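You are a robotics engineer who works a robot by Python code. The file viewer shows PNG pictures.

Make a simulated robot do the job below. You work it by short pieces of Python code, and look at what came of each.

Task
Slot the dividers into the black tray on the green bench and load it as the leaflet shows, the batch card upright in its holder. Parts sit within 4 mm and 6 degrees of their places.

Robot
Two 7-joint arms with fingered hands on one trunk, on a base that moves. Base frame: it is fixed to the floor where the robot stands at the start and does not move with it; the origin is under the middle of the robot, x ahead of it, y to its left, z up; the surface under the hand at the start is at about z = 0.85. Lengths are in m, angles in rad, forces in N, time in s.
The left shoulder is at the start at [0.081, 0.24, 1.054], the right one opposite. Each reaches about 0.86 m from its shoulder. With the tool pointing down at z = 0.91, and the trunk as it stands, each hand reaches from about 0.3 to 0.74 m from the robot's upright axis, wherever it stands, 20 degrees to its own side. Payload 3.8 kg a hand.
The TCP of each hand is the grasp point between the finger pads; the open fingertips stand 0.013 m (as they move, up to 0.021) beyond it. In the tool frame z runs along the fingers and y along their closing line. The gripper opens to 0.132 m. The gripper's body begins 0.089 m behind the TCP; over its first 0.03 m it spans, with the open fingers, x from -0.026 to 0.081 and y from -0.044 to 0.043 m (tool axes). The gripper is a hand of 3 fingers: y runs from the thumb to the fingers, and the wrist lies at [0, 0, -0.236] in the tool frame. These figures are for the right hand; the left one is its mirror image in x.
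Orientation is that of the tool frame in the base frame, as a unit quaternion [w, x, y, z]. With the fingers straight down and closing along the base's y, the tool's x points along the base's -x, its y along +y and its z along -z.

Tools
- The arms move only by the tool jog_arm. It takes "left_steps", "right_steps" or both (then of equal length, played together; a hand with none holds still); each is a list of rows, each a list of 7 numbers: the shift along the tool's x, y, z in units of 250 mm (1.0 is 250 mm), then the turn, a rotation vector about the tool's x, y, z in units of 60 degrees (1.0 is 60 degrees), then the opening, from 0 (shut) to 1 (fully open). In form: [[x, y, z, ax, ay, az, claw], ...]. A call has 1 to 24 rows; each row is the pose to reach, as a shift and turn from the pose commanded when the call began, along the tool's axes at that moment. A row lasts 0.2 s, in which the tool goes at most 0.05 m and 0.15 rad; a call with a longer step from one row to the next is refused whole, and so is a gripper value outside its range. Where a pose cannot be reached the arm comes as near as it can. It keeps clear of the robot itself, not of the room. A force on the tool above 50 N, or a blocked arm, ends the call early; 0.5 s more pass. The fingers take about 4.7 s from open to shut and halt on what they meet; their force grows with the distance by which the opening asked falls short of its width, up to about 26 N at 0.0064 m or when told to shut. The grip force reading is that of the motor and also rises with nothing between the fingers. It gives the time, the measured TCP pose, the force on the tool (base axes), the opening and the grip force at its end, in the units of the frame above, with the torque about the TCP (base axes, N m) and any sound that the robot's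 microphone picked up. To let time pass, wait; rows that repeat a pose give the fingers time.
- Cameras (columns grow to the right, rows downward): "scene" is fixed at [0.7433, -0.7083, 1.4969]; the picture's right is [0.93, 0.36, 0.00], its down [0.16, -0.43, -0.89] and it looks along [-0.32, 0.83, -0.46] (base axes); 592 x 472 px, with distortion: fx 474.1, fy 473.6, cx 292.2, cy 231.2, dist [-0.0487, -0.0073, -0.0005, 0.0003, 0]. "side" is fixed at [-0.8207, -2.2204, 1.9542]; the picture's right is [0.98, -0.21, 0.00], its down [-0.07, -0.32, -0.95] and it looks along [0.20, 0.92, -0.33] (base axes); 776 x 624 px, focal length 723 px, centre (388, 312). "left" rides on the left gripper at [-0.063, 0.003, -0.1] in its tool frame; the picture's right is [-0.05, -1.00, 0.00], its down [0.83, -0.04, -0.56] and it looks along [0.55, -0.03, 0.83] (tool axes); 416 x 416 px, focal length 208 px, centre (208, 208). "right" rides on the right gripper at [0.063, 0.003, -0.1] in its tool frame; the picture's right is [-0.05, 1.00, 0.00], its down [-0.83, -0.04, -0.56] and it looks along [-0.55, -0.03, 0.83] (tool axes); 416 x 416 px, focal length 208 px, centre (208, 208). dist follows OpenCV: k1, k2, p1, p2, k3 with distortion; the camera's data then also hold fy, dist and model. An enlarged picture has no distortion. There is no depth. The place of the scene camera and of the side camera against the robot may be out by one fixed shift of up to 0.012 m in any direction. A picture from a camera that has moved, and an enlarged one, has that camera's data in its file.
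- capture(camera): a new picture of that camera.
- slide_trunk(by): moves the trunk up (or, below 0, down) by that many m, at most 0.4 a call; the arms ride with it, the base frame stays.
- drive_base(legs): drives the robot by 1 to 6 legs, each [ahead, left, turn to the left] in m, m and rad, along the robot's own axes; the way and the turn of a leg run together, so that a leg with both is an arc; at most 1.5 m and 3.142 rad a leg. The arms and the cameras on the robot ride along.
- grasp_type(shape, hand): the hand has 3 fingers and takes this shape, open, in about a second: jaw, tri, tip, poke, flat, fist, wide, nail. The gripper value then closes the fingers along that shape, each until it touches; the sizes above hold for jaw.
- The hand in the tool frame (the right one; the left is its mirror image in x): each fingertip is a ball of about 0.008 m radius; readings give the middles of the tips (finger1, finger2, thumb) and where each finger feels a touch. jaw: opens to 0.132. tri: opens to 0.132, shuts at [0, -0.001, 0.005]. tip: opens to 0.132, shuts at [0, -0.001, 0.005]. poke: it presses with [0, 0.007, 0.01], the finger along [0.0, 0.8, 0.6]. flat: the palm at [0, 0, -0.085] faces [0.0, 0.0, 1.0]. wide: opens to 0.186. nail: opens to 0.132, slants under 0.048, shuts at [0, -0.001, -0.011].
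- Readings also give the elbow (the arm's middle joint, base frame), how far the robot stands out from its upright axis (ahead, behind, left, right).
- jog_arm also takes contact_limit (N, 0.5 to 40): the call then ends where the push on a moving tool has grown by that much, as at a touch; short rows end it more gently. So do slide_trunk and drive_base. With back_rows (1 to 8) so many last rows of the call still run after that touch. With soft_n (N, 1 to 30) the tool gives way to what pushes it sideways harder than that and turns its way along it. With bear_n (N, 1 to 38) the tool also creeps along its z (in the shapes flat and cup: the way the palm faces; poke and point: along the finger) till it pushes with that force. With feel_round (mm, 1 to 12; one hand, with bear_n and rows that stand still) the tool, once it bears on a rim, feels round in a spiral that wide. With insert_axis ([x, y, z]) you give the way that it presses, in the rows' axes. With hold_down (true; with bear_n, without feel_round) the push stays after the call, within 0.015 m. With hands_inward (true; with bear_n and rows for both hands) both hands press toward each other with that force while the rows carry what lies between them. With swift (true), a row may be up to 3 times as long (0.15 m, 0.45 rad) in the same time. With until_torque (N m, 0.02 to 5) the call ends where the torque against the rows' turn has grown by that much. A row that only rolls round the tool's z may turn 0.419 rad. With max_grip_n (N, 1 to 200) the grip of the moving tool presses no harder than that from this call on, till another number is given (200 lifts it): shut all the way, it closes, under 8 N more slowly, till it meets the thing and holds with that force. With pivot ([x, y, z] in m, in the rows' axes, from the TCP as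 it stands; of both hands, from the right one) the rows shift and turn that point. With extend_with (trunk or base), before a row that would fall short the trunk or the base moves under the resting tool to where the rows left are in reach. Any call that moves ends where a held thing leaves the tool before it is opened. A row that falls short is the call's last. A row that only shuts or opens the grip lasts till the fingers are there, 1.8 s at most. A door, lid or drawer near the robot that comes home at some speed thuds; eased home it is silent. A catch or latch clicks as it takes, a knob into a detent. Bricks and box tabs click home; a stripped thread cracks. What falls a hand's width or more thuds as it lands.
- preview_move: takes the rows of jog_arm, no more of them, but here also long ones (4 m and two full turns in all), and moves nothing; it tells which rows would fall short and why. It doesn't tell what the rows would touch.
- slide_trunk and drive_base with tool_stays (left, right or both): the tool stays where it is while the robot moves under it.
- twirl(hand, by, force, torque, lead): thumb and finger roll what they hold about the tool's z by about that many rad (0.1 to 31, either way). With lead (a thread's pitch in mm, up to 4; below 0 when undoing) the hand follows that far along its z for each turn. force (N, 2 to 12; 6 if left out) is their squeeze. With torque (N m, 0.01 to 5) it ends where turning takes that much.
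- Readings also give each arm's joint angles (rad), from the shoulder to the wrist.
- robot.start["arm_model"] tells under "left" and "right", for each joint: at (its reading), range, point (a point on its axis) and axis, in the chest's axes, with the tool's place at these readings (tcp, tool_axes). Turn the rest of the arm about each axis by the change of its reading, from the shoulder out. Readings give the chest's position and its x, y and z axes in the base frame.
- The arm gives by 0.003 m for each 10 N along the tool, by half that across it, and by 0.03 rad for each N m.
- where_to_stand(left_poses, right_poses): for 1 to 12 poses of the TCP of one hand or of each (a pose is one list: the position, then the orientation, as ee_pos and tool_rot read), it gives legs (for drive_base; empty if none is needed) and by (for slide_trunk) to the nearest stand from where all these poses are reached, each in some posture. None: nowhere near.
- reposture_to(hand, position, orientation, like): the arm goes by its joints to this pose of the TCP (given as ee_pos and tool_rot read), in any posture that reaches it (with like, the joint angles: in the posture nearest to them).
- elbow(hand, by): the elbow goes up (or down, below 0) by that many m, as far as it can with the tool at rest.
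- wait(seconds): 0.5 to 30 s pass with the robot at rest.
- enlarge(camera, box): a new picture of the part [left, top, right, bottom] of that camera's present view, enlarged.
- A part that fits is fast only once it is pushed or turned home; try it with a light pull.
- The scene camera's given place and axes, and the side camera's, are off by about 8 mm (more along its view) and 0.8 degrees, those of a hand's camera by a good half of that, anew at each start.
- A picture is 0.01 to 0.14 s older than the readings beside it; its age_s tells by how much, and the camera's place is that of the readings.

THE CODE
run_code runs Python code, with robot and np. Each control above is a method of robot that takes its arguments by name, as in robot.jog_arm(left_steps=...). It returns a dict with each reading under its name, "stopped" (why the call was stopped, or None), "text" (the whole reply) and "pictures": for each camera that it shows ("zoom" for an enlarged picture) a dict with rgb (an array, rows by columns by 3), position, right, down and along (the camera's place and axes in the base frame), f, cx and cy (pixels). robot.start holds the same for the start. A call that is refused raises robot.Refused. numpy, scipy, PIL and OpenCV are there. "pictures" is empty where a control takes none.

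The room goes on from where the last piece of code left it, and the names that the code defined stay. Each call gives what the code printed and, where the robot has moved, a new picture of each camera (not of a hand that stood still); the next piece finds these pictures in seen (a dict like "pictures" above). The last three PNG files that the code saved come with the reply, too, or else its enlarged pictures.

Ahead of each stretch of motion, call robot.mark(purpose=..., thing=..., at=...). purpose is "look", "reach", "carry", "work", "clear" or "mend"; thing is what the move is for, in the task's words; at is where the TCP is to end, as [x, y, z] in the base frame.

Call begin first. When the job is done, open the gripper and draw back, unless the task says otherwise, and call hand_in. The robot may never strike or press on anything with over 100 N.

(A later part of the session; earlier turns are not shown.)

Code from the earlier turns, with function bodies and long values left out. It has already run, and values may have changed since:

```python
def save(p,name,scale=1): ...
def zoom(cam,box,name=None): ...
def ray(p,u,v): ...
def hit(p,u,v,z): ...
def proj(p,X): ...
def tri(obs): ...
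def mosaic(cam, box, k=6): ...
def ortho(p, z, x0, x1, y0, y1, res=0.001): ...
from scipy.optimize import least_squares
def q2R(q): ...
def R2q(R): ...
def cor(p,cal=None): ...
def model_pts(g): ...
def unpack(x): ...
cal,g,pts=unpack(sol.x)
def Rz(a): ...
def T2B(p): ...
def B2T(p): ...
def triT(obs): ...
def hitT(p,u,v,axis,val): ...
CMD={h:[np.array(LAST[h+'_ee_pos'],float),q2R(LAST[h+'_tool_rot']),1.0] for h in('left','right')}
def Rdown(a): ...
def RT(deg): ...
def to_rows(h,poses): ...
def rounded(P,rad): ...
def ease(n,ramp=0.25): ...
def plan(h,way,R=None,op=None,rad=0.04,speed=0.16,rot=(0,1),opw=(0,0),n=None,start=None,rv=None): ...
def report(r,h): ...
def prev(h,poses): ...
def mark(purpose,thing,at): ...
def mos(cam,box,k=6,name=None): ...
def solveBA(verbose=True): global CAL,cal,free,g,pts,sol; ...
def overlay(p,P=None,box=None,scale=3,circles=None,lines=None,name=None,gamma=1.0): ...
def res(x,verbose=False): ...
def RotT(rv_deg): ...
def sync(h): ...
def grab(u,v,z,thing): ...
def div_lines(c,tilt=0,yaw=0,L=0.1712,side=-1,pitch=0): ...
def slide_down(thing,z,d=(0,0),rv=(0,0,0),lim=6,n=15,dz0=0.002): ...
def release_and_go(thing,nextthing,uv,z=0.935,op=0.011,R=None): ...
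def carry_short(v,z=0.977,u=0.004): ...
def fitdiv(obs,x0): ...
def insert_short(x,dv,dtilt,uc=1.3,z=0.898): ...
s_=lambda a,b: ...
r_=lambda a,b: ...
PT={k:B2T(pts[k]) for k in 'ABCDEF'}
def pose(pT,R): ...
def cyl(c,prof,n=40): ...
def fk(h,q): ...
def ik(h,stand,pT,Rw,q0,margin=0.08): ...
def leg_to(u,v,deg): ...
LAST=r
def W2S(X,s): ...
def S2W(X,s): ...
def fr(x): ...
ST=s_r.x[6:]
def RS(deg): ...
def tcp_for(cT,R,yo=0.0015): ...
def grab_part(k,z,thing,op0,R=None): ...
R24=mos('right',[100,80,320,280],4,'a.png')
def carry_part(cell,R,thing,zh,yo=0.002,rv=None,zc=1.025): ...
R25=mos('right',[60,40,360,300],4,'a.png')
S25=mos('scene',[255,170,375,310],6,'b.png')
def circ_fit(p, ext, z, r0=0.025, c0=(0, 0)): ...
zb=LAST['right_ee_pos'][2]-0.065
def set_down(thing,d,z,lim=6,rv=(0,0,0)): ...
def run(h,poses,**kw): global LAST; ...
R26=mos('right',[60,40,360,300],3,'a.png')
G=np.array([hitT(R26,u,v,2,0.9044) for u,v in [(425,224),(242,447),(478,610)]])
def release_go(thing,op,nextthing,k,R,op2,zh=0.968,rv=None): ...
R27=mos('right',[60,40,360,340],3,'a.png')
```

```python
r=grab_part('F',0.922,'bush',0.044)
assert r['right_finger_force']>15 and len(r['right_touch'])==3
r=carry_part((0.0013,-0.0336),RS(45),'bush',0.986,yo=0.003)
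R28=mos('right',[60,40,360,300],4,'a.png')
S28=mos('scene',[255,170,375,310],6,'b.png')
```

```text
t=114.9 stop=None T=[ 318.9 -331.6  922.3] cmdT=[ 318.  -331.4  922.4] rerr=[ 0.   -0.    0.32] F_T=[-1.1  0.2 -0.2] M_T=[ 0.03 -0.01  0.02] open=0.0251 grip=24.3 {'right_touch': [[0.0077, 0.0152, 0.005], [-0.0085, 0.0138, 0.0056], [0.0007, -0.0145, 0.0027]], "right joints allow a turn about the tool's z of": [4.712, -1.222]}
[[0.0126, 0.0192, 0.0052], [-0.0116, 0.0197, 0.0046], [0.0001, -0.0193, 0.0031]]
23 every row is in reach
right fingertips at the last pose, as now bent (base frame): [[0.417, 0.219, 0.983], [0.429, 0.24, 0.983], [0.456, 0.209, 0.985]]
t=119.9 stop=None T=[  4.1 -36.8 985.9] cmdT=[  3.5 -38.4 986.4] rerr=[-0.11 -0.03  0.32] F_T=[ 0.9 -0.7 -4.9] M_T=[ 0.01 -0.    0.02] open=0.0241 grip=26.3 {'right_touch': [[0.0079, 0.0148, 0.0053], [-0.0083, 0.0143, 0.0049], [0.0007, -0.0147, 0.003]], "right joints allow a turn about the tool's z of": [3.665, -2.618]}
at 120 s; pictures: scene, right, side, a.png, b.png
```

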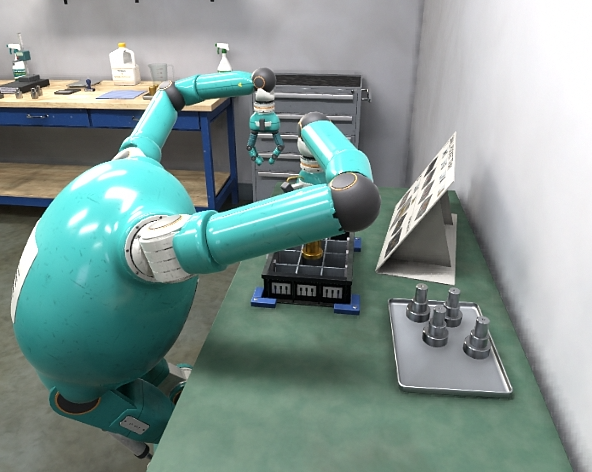

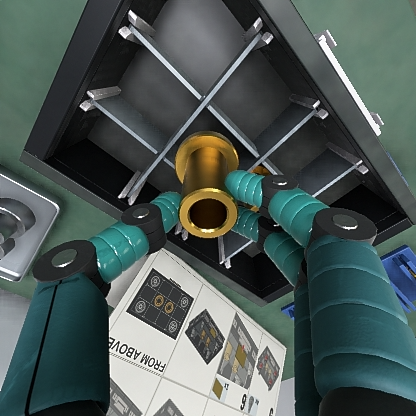

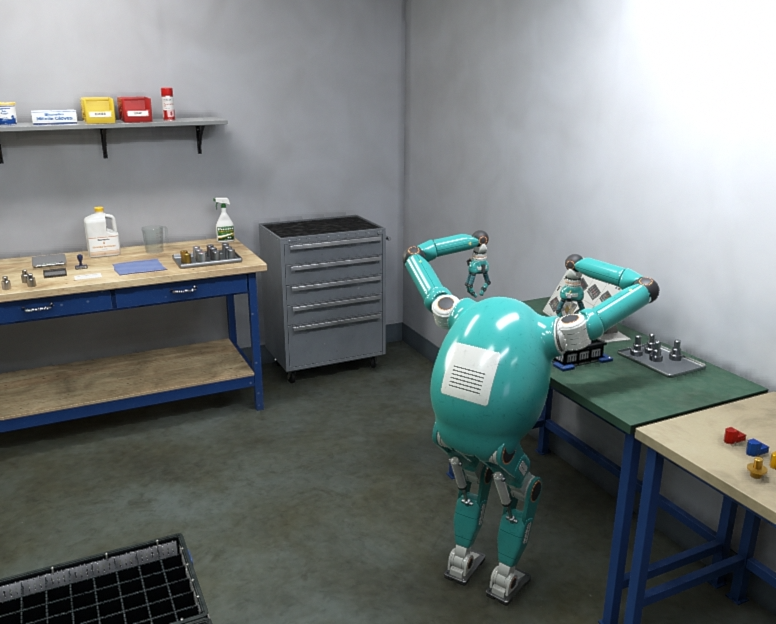

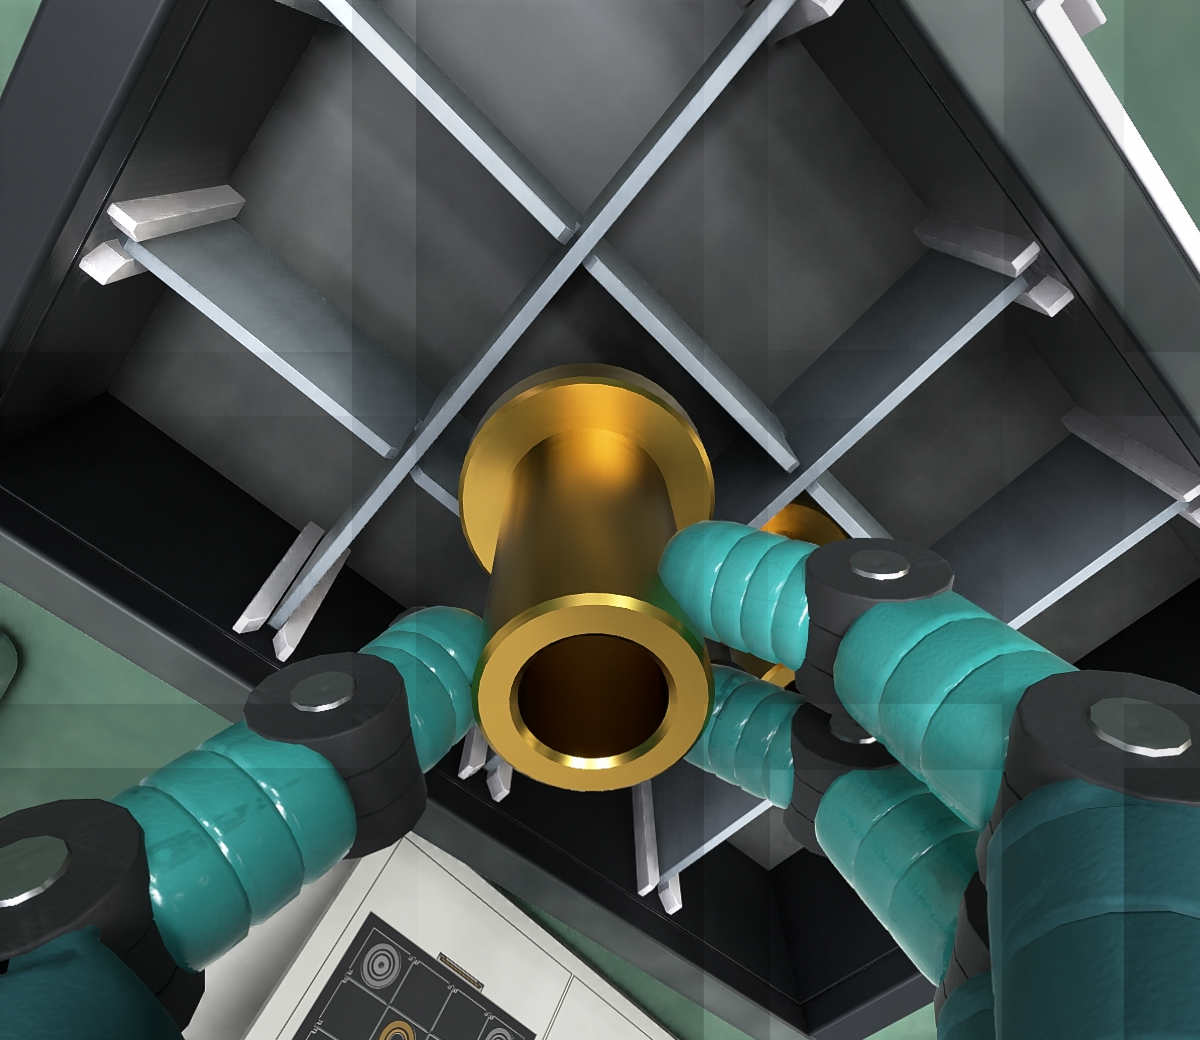

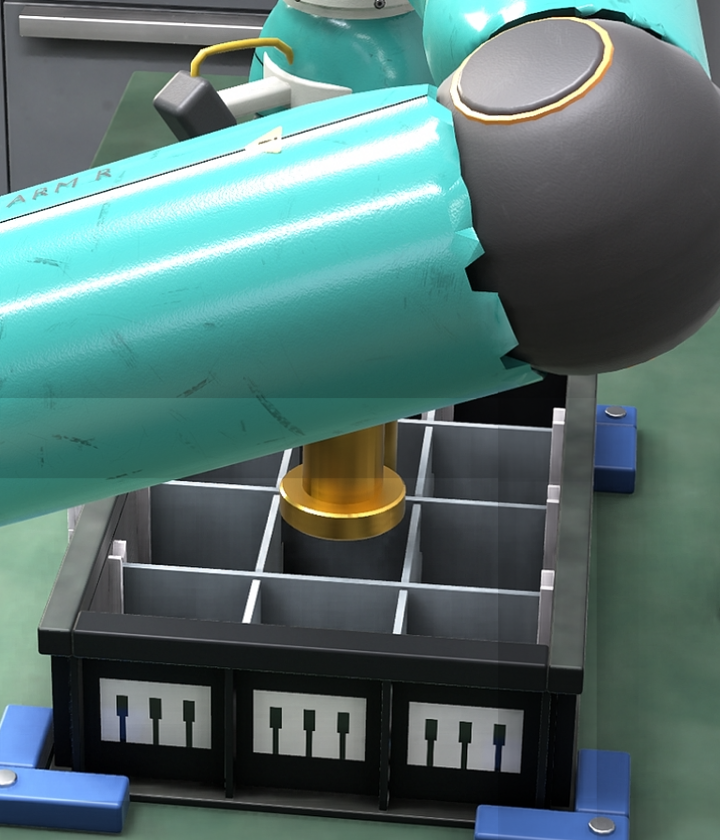

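```python
G=np.array([hitT(R28,u,v,2,0.9044) for u,v in [(580,247),(405,464),(805,477)]]);print(G)
cell=(G[1]+G[2])/2
zb=LAST['right_ee_pos'][2]-0.065
fl=circ_fit(R28,{'l':460,'r':715,'t':375},zb+0.009); sc=circ_fit(S28,{'l':279,'r':406,'b':517},zb+0.009,c0=(0,-0.03))
print('cell',cell,'flange',fl,'scene',sc)
d=np.array([((cell[0]-fl[0])+(1.25-sc[0]))/2,0.7*(cell[1]-fl[1])+0.3*(-34.2-sc[1])])/1000; print(d)
assert np.abs(d).max()<0.004
r=set_down('bush',d,0.9195)
R29=mos('right',[60,40,360,300],3,'a.png')
```

```text
[[-29.  -70.2 904.4]
 [ 29.4 -69.7 904.4]
 [-29.   -2.1 904.4]]
cell [  0.2 -35.9 904.4] flange [  1.4 -40.   24.9] scene [  2.2 -35.   25.2]
[-0.0011  0.0031]
t=123.9 stop=stopped in row 15 (right hand): the force on the tool changed by as much as was asked; the commanded pose now lies on the row's line, as far along as the tool got T=[  2.7 -35.9 921.6] cmdT=[  3.  -33.7 919.5] rerr=[-0.11 -0.03  0.32] F_T=[ 0.1 -0.9 -1. ] M_T=[ 0.03  0.02 -0.02] open=0.0241 grip=26.1 {'right_touch': [[0.0079, 0.014, 0.0055], [-0.0096, 0.0155, 0.0047], [0.0011, -0.0156, 0.0034]], "right joints allow a turn about the tool's z of": [3.491, -2.618], 'stopped in row 15 (right hand)': "the force on the tool changed by as much as was asked; the commanded pose now lies on the row's line, as far along as the tool got"}
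at 124 s; pictures: scene, right, side, a.png
```

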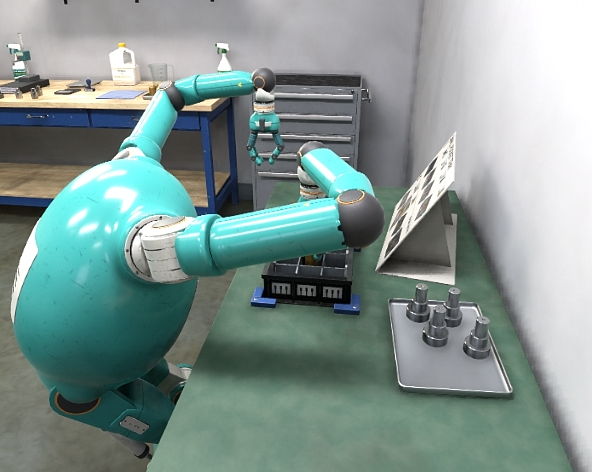

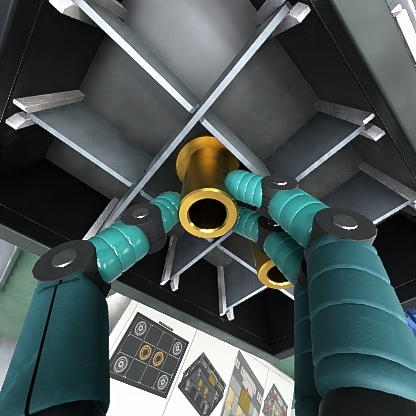

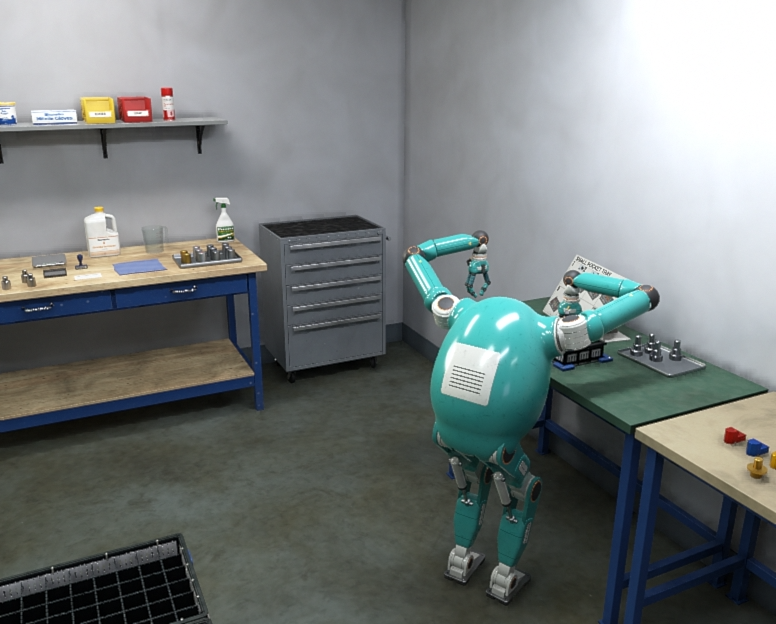

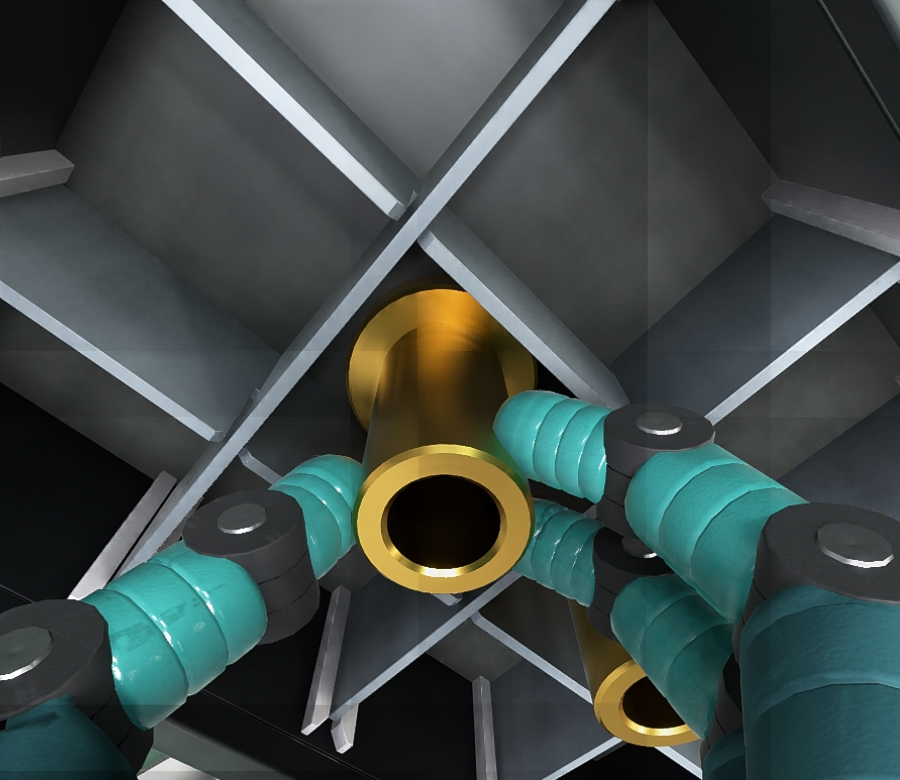

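```python
G=np.array([hitT(R29,u,v,2,0.9044) for u,v in [(409,226),(467,608)]]);print('cell',G.mean(0),'top',circ_fit(R29,{'l':357,'r':532,'t':444,'b':593},0.930,0.0157))
r=release_go('bush',0.042,'shaft','A',RS(55),0.037)
R30=mos('right',[60,40,360,340],3)
overlay(R30,lines=[W2S(L,ST) for k in 'ABCD' for L in cyl(PT[k],[(0.0118,0.0005)])],scale=1,name='a.png');
```

```text
cell [  2.15 -34.7  904.4 ] top [  2.4 -34.2  15.7]
t=125.0 stop=None T=[  2.8 -35.9 921.5] cmdT=[  2.7 -35.9 921.6] rerr=[-0.11 -0.03  0.32] F_T=[ 0.2 -0.1 -1. ] M_T=[ 0.03 -0.01  0.  ] open=0.0434 grip=0.0 {'left_mean force': [0.05, -0.06, -0.09], 'right_mean force': [-0.07, -0.51, -0.13], "right joints allow a turn about the tool's z of": [3.491, -2.618]}
13 every row is in reach
right fingertips at the last pose, as now bent (base frame): [[0.674, 0.154, 0.965], [0.683, 0.176, 0.965], [0.733, 0.143, 0.966]]
t=128.1 stop=None T=[ 249.4 -162.6  969.2] cmdT=[ 248.  -163.2  968.4] rerr=[-0.15  0.07  0.05] F_T=[-0.3  0.4 -0.2] M_T=[ 0.01 -0.01  0.01] open=0.0367 grip=0.1 {"right joints allow a turn about the tool's z of": [4.363, -1.571]}
at 128 s; pictures: scene, right, side, a.png
```

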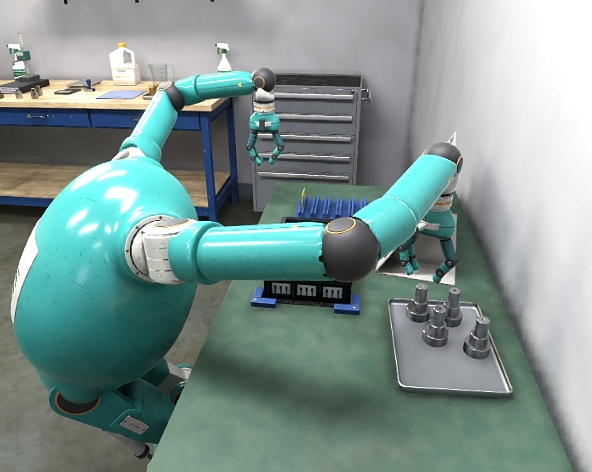

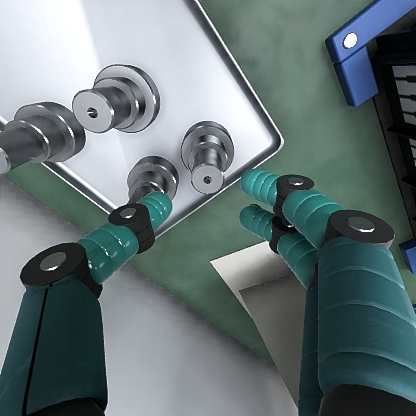

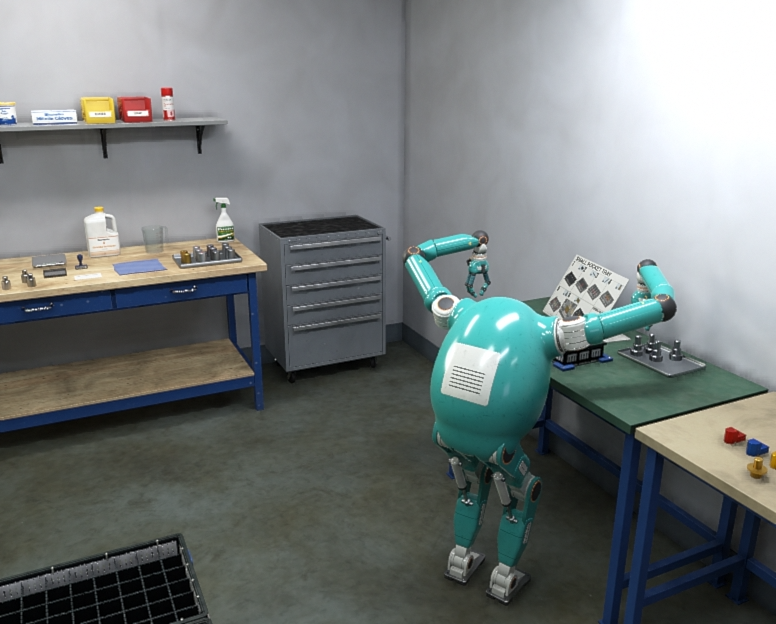

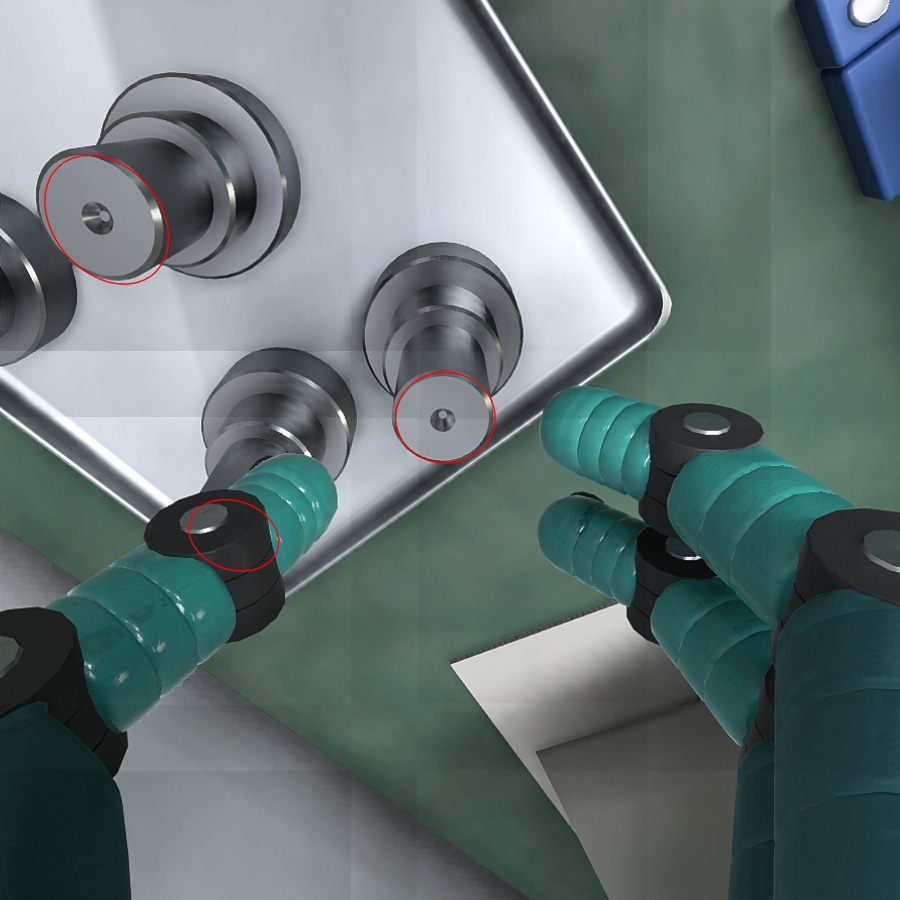

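```python
def blend(h,k=0.5): CMD[h][0]=CMD[h][0]+k*(np.array(LAST[h+'_ee_pos'])-CMD[h][0])
blend('right')
r=grab_part('A',0.9275,'shaft',0.036)
assert r['right_finger_force']>15 and len(r['right_touch'])==3
zpick=r['right_ee_pos'][2]
R31=mos('right',[60,40,360,300],4)
r=carry_part((0.0593,0.101),RS(142),'shaft',1.008,yo=0.0025,zc=1.03)
R32=mos('right',[60,40,360,300],4,'a.png')
S32=mos('scene',[255,170,375,310],6,'b.png')
save(np.hstack([R31['rgb'][330:830,400:800],R32['rgb'][330:830,400:800]]),'c.png')
```

```text
t=130.7 stop=None T=[ 248.4 -162.3  927.7] cmdT=[ 248.  -163.2  927.9] rerr=[-0.15  0.07  0.05] F_T=[ 0.  -0.7  0.1] M_T=[0.02 0.01 0.  ] open=0.0137 grip=26.4 {'right_touch': [[0.0081, 0.0103, 0.0045], [-0.0078, 0.012, 0.0045], [0.0003, -0.0094, 0.004]], "right joints allow a turn about the tool's z of": [4.363, -1.571]}
[[0.0119, 0.0143, 0.0054], [-0.0119, 0.0171, 0.0048], [0.0002, -0.0147, 0.0038]]
18 every row is in reach
right fingertips at the last pose, as now bent (base frame): [[0.467, 0.35, 1.004], [0.444, 0.359, 1.004], [0.468, 0.382, 1.005]]
t=134.8 stop=None T=[  59.7  101.5 1007.1] cmdT=[  60.1  100.7 1008.4] rerr=[-0.05  0.15  0.06] F_T=[-0.1  1.6 -6. ] M_T=[-0.02 -0.01  0.02] open=0.0142 grip=26.0 {'right_touch': [[0.0081, 0.0096, 0.0053], [-0.0076, 0.0119, 0.0052], [0.0001, -0.0091, 0.0041]], "right joints allow a turn about the tool's z of": [5.76, -0.524]}
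at 135 s; pictures: scene, right, side, a.png, b.png, c.png
```

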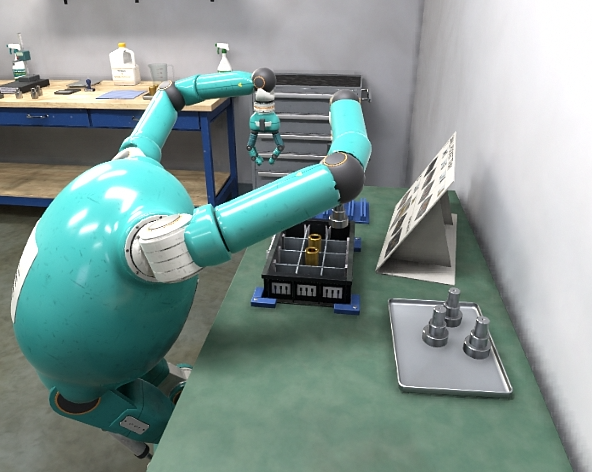

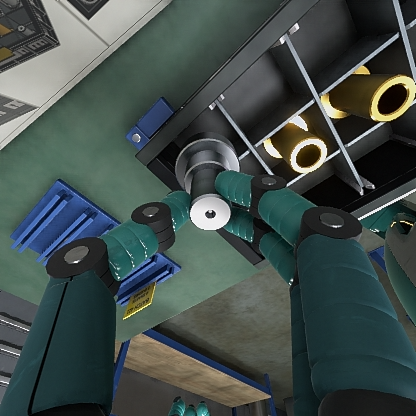

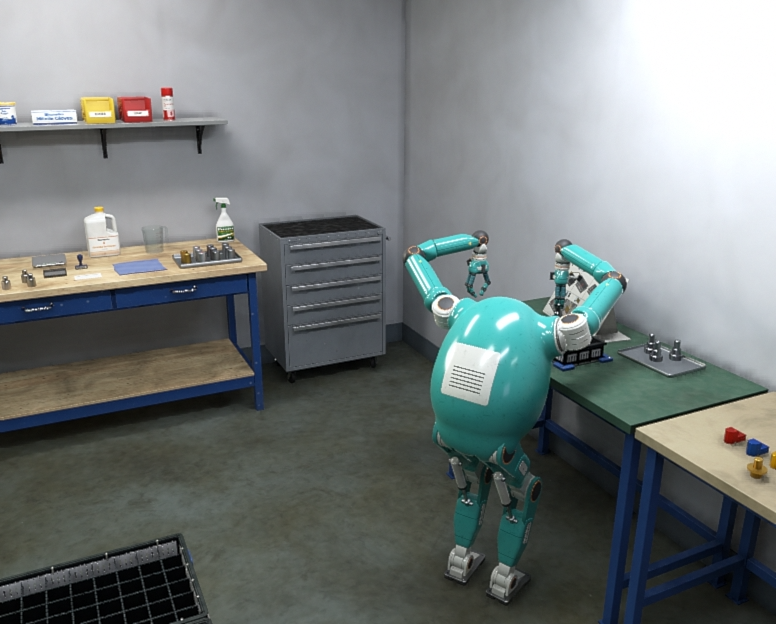

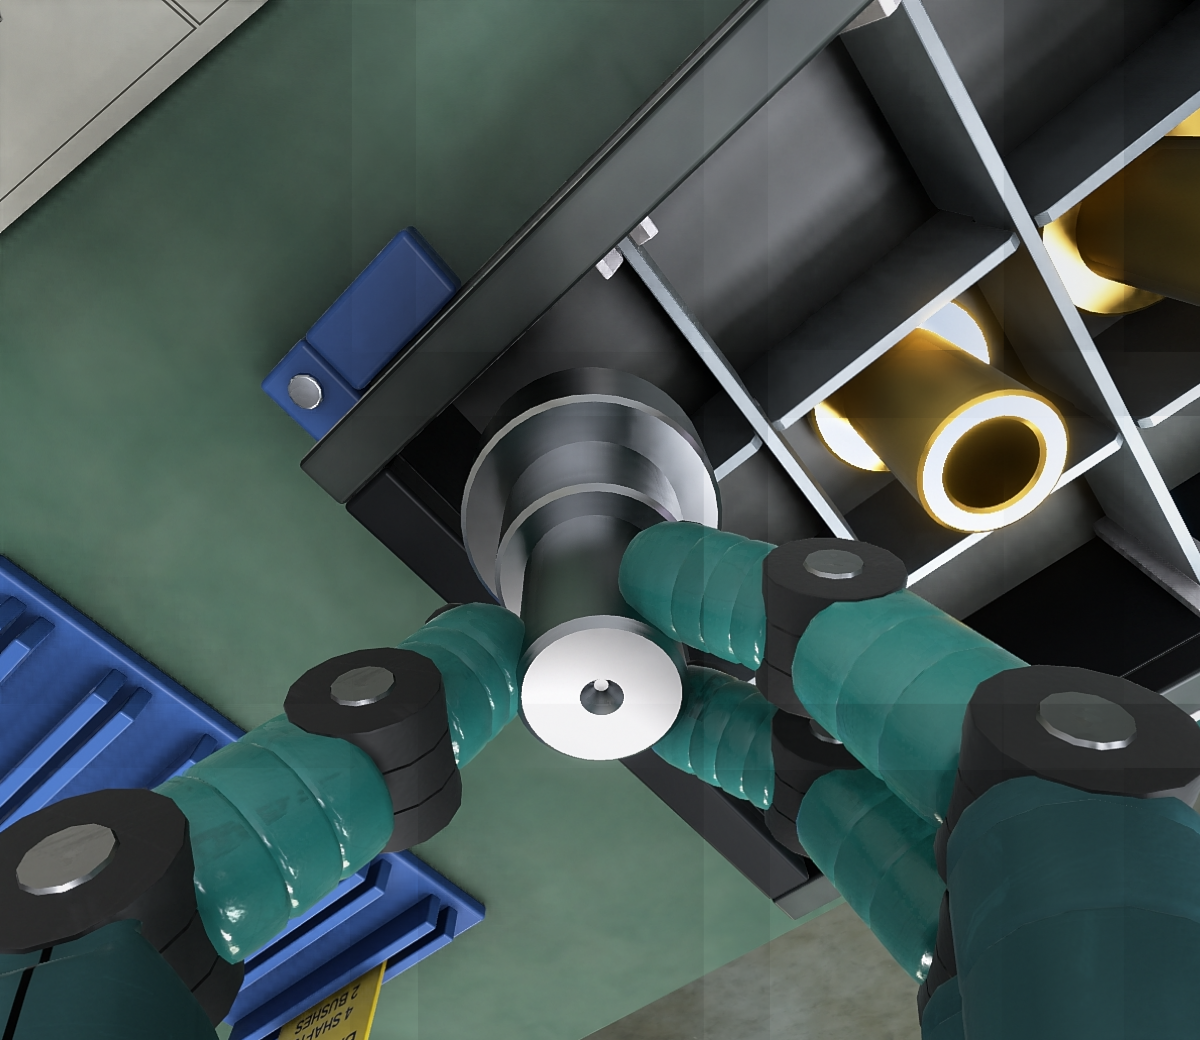

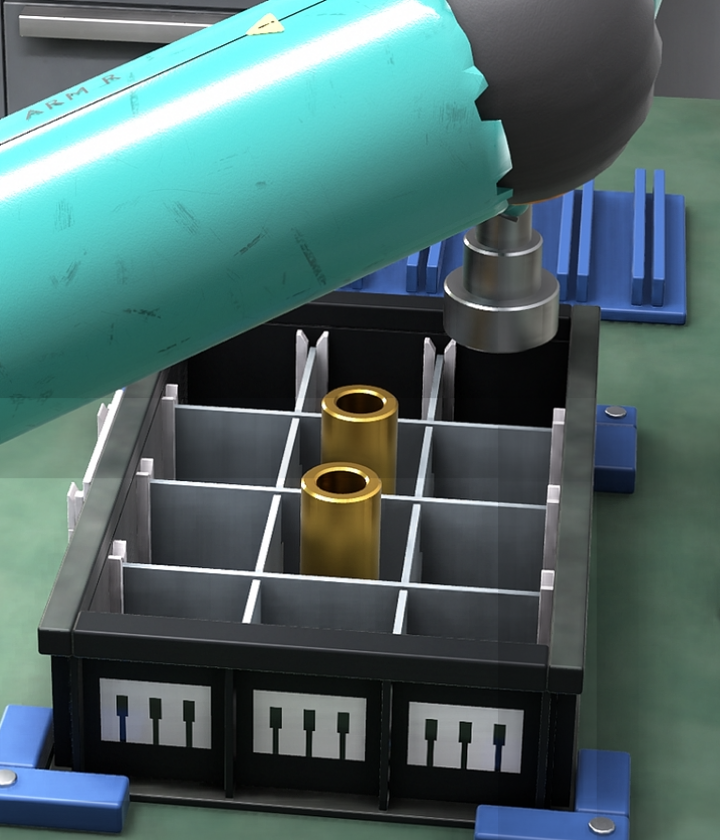

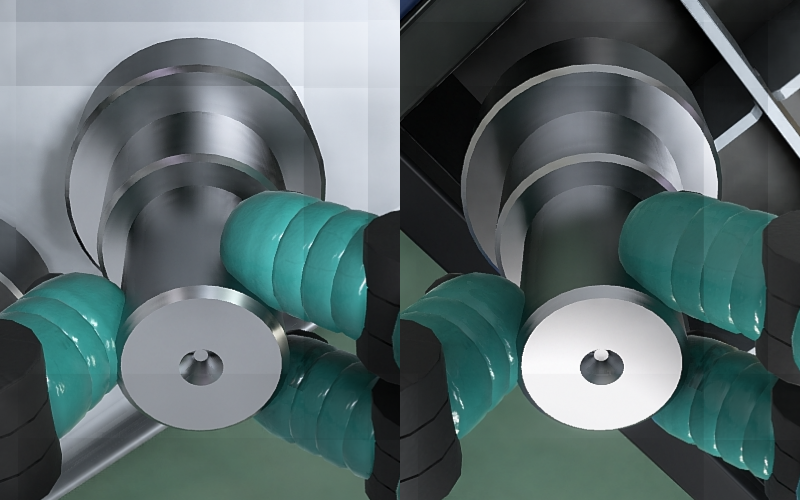

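```python
def shaft_offset(Rp,cross,su,sv,ext,Sp=None,sext=None,rim=None):
    X=hitT(Rp,*cross,2,0.9044); cell=X[:2]+[su*29.2,sv*34.2]
    zf=LAST['right_ee_pos'][2]-(zpick-0.857)+0.0195
    fl=circ_fit(Rp,ext,zf,c0=cell/1000); d=cell-fl[:2]
    print('cross',X,'cell',cell,'foot',fl,'d',d)
    if rim: print('rim - cross',hitT(Rp,*rim,2,0.9264)-X)
    if Sp is not None:
        sc=circ_fit(Sp,sext,zf,c0=cell/1000); cs=np.array([1.25+su*58.2,-0.5+sv*101.5]); print('scene',sc,'d',cs-sc[:2])
        d=np.array([(d[0]+cs[0]-sc[0])/2,0.65*d[1]+0.35*(cs[1]-sc[1])])
    print(d); return d/1000
d=shaft_offset(R32,(770,432),1,1,{'l':461,'r':721,'t':394},S32,{'l':443.5,'r':559.5,'b':310},rim=(395,457))
```

```text
cross [ 31.4  64.2 904.4] cell [60.6 98.4] foot [58.  99.2 25.2] d [ 2.6 -0.8]
rim - cross [57.7 65.6 22. ]
scene [ 57.2 103.8  25. ] d [ 2.25 -2.8 ]
[ 2.425 -1.5  ]
at 135 s; pictures: none, as the robot has not moved
```

```python
def set_down(thing,d,z,lim=7,rv=(0,0,0),n=18):
    sync('right'); p0,Rc,_=CMD['right']
    pT=B2T(p0)+[d[0],d[1],0]; a=pT.copy();a[2]-=0.005; b=pT.copy();b[2]=z
    mark('carry',thing,T2B(b))
    return run('right',plan('right',[T2B(a),T2B(b)],RotT(rv)@Rc,n=n,rad=0.002,rot=(0,0.08)),contact_limit=lim)
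r=set_down('shaft',(0.0021,-0.0012),zpick-0.002)
R33=mos('right',[60,40,360,300],3,'a.png')
```

```text
t=138.8 stop=None T=[ 61.   99.7 929.1] cmdT=[ 61.8 100.3 925.7] rerr=[-0.05  0.15 -0.05] F_T=[ 0.4  0.2 -3.3] M_T=[-0.01 -0.03 -0.01] open=0.014 grip=25.6 {'right_touch': [[0.0085, 0.0097, 0.0053], [-0.0077, 0.0121, 0.005], [-0.0003, -0.0099, 0.0043]], "right joints allow a turn about the tool's z of": [5.411, -0.698]}
at 139 s; pictures: scene, right, side, a.png
```

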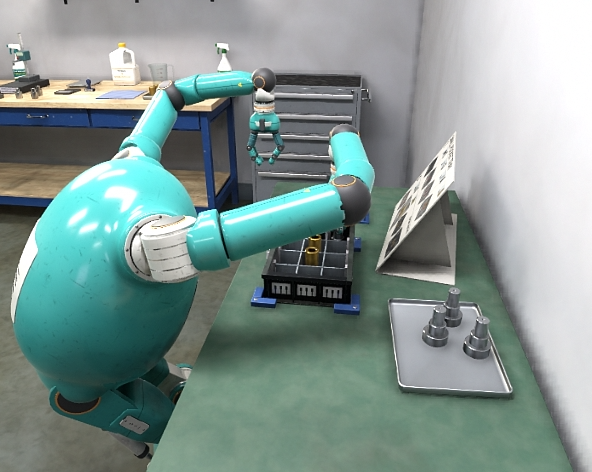

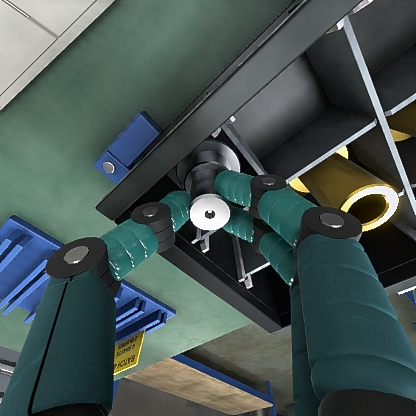

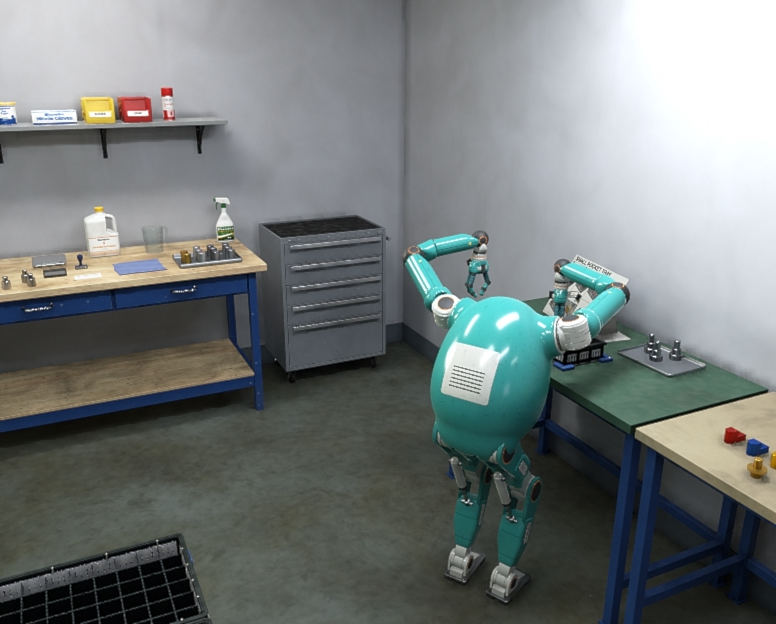

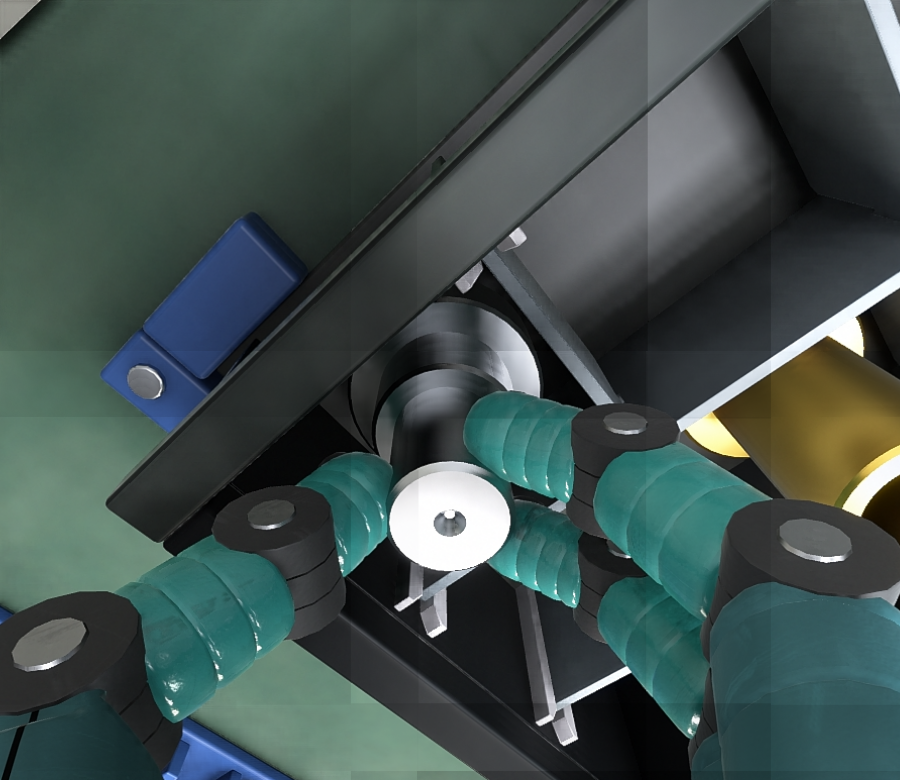

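```python
r=release_go('shaft',0.029,'shaft','B',RS(75),0.036)
R34=mos('right',[60,40,360,340],3)
overlay(R34,lines=[W2S(L,ST) for k in 'BCD' for L in cyl(PT[k],[(0.0118,0.0005)])],scale=1,name='a.png');
```

```text
t=140.2 stop=None T=[ 60.9 101.2 927.3] cmdT=[ 61.8 100.3 925.7] rerr=[-0.05  0.15 -0.05] F_T=[ 0.6 -0.4  0.5] M_T=[-0.04  0.02  0.06] open=0.0289 grip=0.1 {'left_mean force': [0.02, -0.1, 0.08], 'right_mean force': [0.0, 0.04, -0.35], "right joints allow a turn about the tool's z of": [5.411, -0.698]}
16 every row is in reach
right fingertips at the last pose, as now bent (base frame): [[0.748, 0.15, 0.964], [0.749, 0.174, 0.964], [0.796, 0.16, 0.965]]
t=143.8 stop=None T=[ 314.7 -169.3  968.4] cmdT=[ 313.8 -169.7  968.4] rerr=[-0.22  0.14  0.2 ] F_T=[-0.4 -0.2  0.4] M_T=[-0.03 -0.    0.  ] open=0.0347 grip=0.0 {"right joints allow a turn about the tool's z of": [5.061, -0.873]}
at 144 s; pictures: scene, right, side, a.png
```

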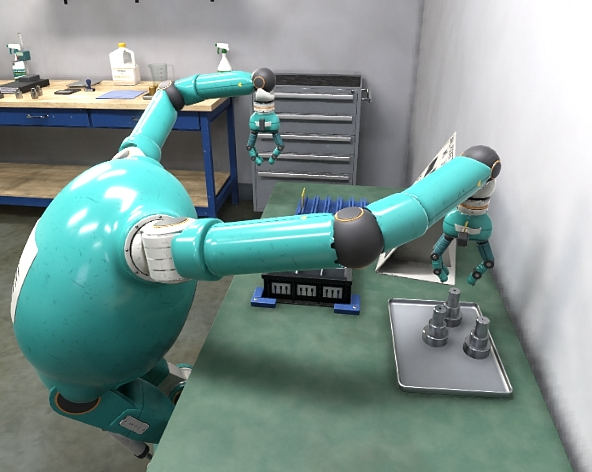

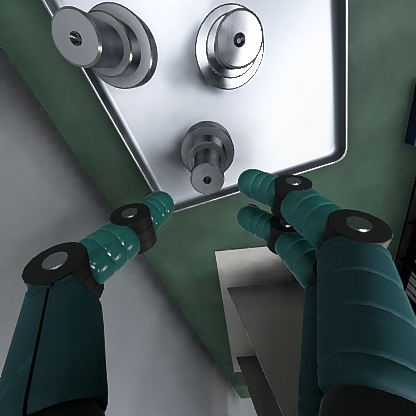

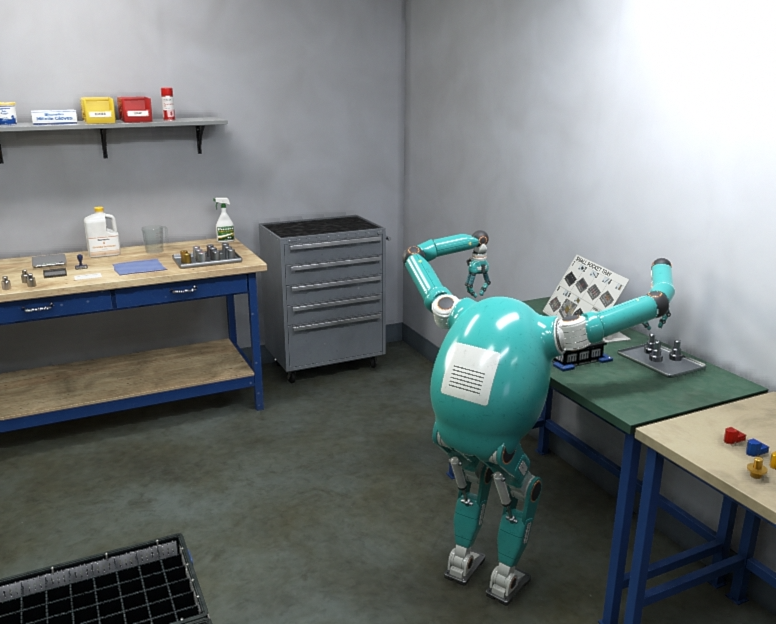

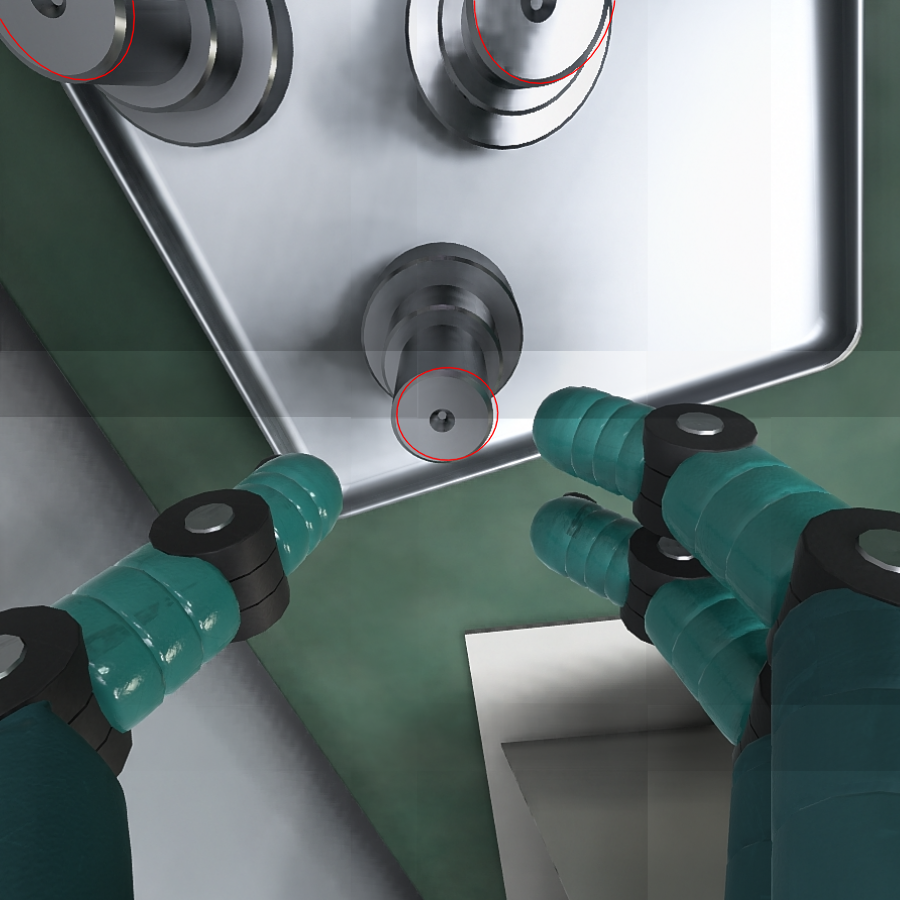

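```python
def grab_seen(Rp,uv,z,thing,op0):
    sync('right'); R=CMD['right'][1]
    X=T2B(hitT(Rp,*uv,2,0.9339)/1000); print('in tool',(R.T@(X-CMD['right'][0])*1000).round(1))
    tgt=X-R[:,1]*0.0015-R[:,0]*0.0003; tgt[2]=z; mark('reach',thing,tgt)
    r=run('right',plan('right',[tgt+[0,0,0.026],tgt],R,op=op0,speed=0.07)+[(tgt,R,0.)])
    print(r['right_fingertips']); assert r['right_finger_force']>15 and len(r['right_touch'])==3
    return r
r=grab_seen(R34,(442,420),0.9279,'shaft',0.036)
zpick=r['right_ee_pos'][2]
r=carry_part((0.0595,-0.102),RS(38),'shaft',1.008,yo=0.002,zc=1.028)
R35=mos('right',[60,40,360,300],4,'a.png')
S35=mos('scene',[255,170,375,310],6,'b.png')
```

```text
in tool [-0.2  1.1 34.5]
t=146.6 stop=None T=[ 315.6 -169.5  928.1] cmdT=[ 315.2 -168.9  927.9] rerr=[-0.22  0.14  0.04] F_T=[ 1.2 -0.2  0. ] M_T=[-0.04 -0.    0.  ] open=0.0149 grip=20.0 {'right_touch': [[0.0075, 0.0109, 0.0044], [-0.0072, 0.0123, 0.0053], [0.0001, -0.0101, 0.0039]], "right joints allow a turn about the tool's z of": [5.061, -0.873]}
[[0.012, 0.0143, 0.0052], [-0.012, 0.0156, 0.0058], [-0.0001, -0.0157, 0.0045]]
15 every row is in reach
right fingertips at the last pose, as now bent (base frame): [[0.492, 0.165, 1.004], [0.505, 0.185, 1.004], [0.522, 0.156, 1.005]]
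t=150.1 stop=None T=[  59.8 -107.3 1008.6] cmdT=[  61.3 -105.9 1008.4] rerr=[-0.22 -0.05  0.1 ] F_T=[-0.9  0.2 -6.8] M_T=[ 0.02 -0.    0.04] open=0.0147 grip=25.9 {'right_touch': [[0.0083, 0.0108, 0.0047], [-0.0079, 0.0124, 0.0048], [0.0007, -0.0086, 0.0045]], "right joints allow a turn about the tool's z of": [3.665, -2.443]}
at 150 s; pictures: scene, right, side, a.png, b.png
```

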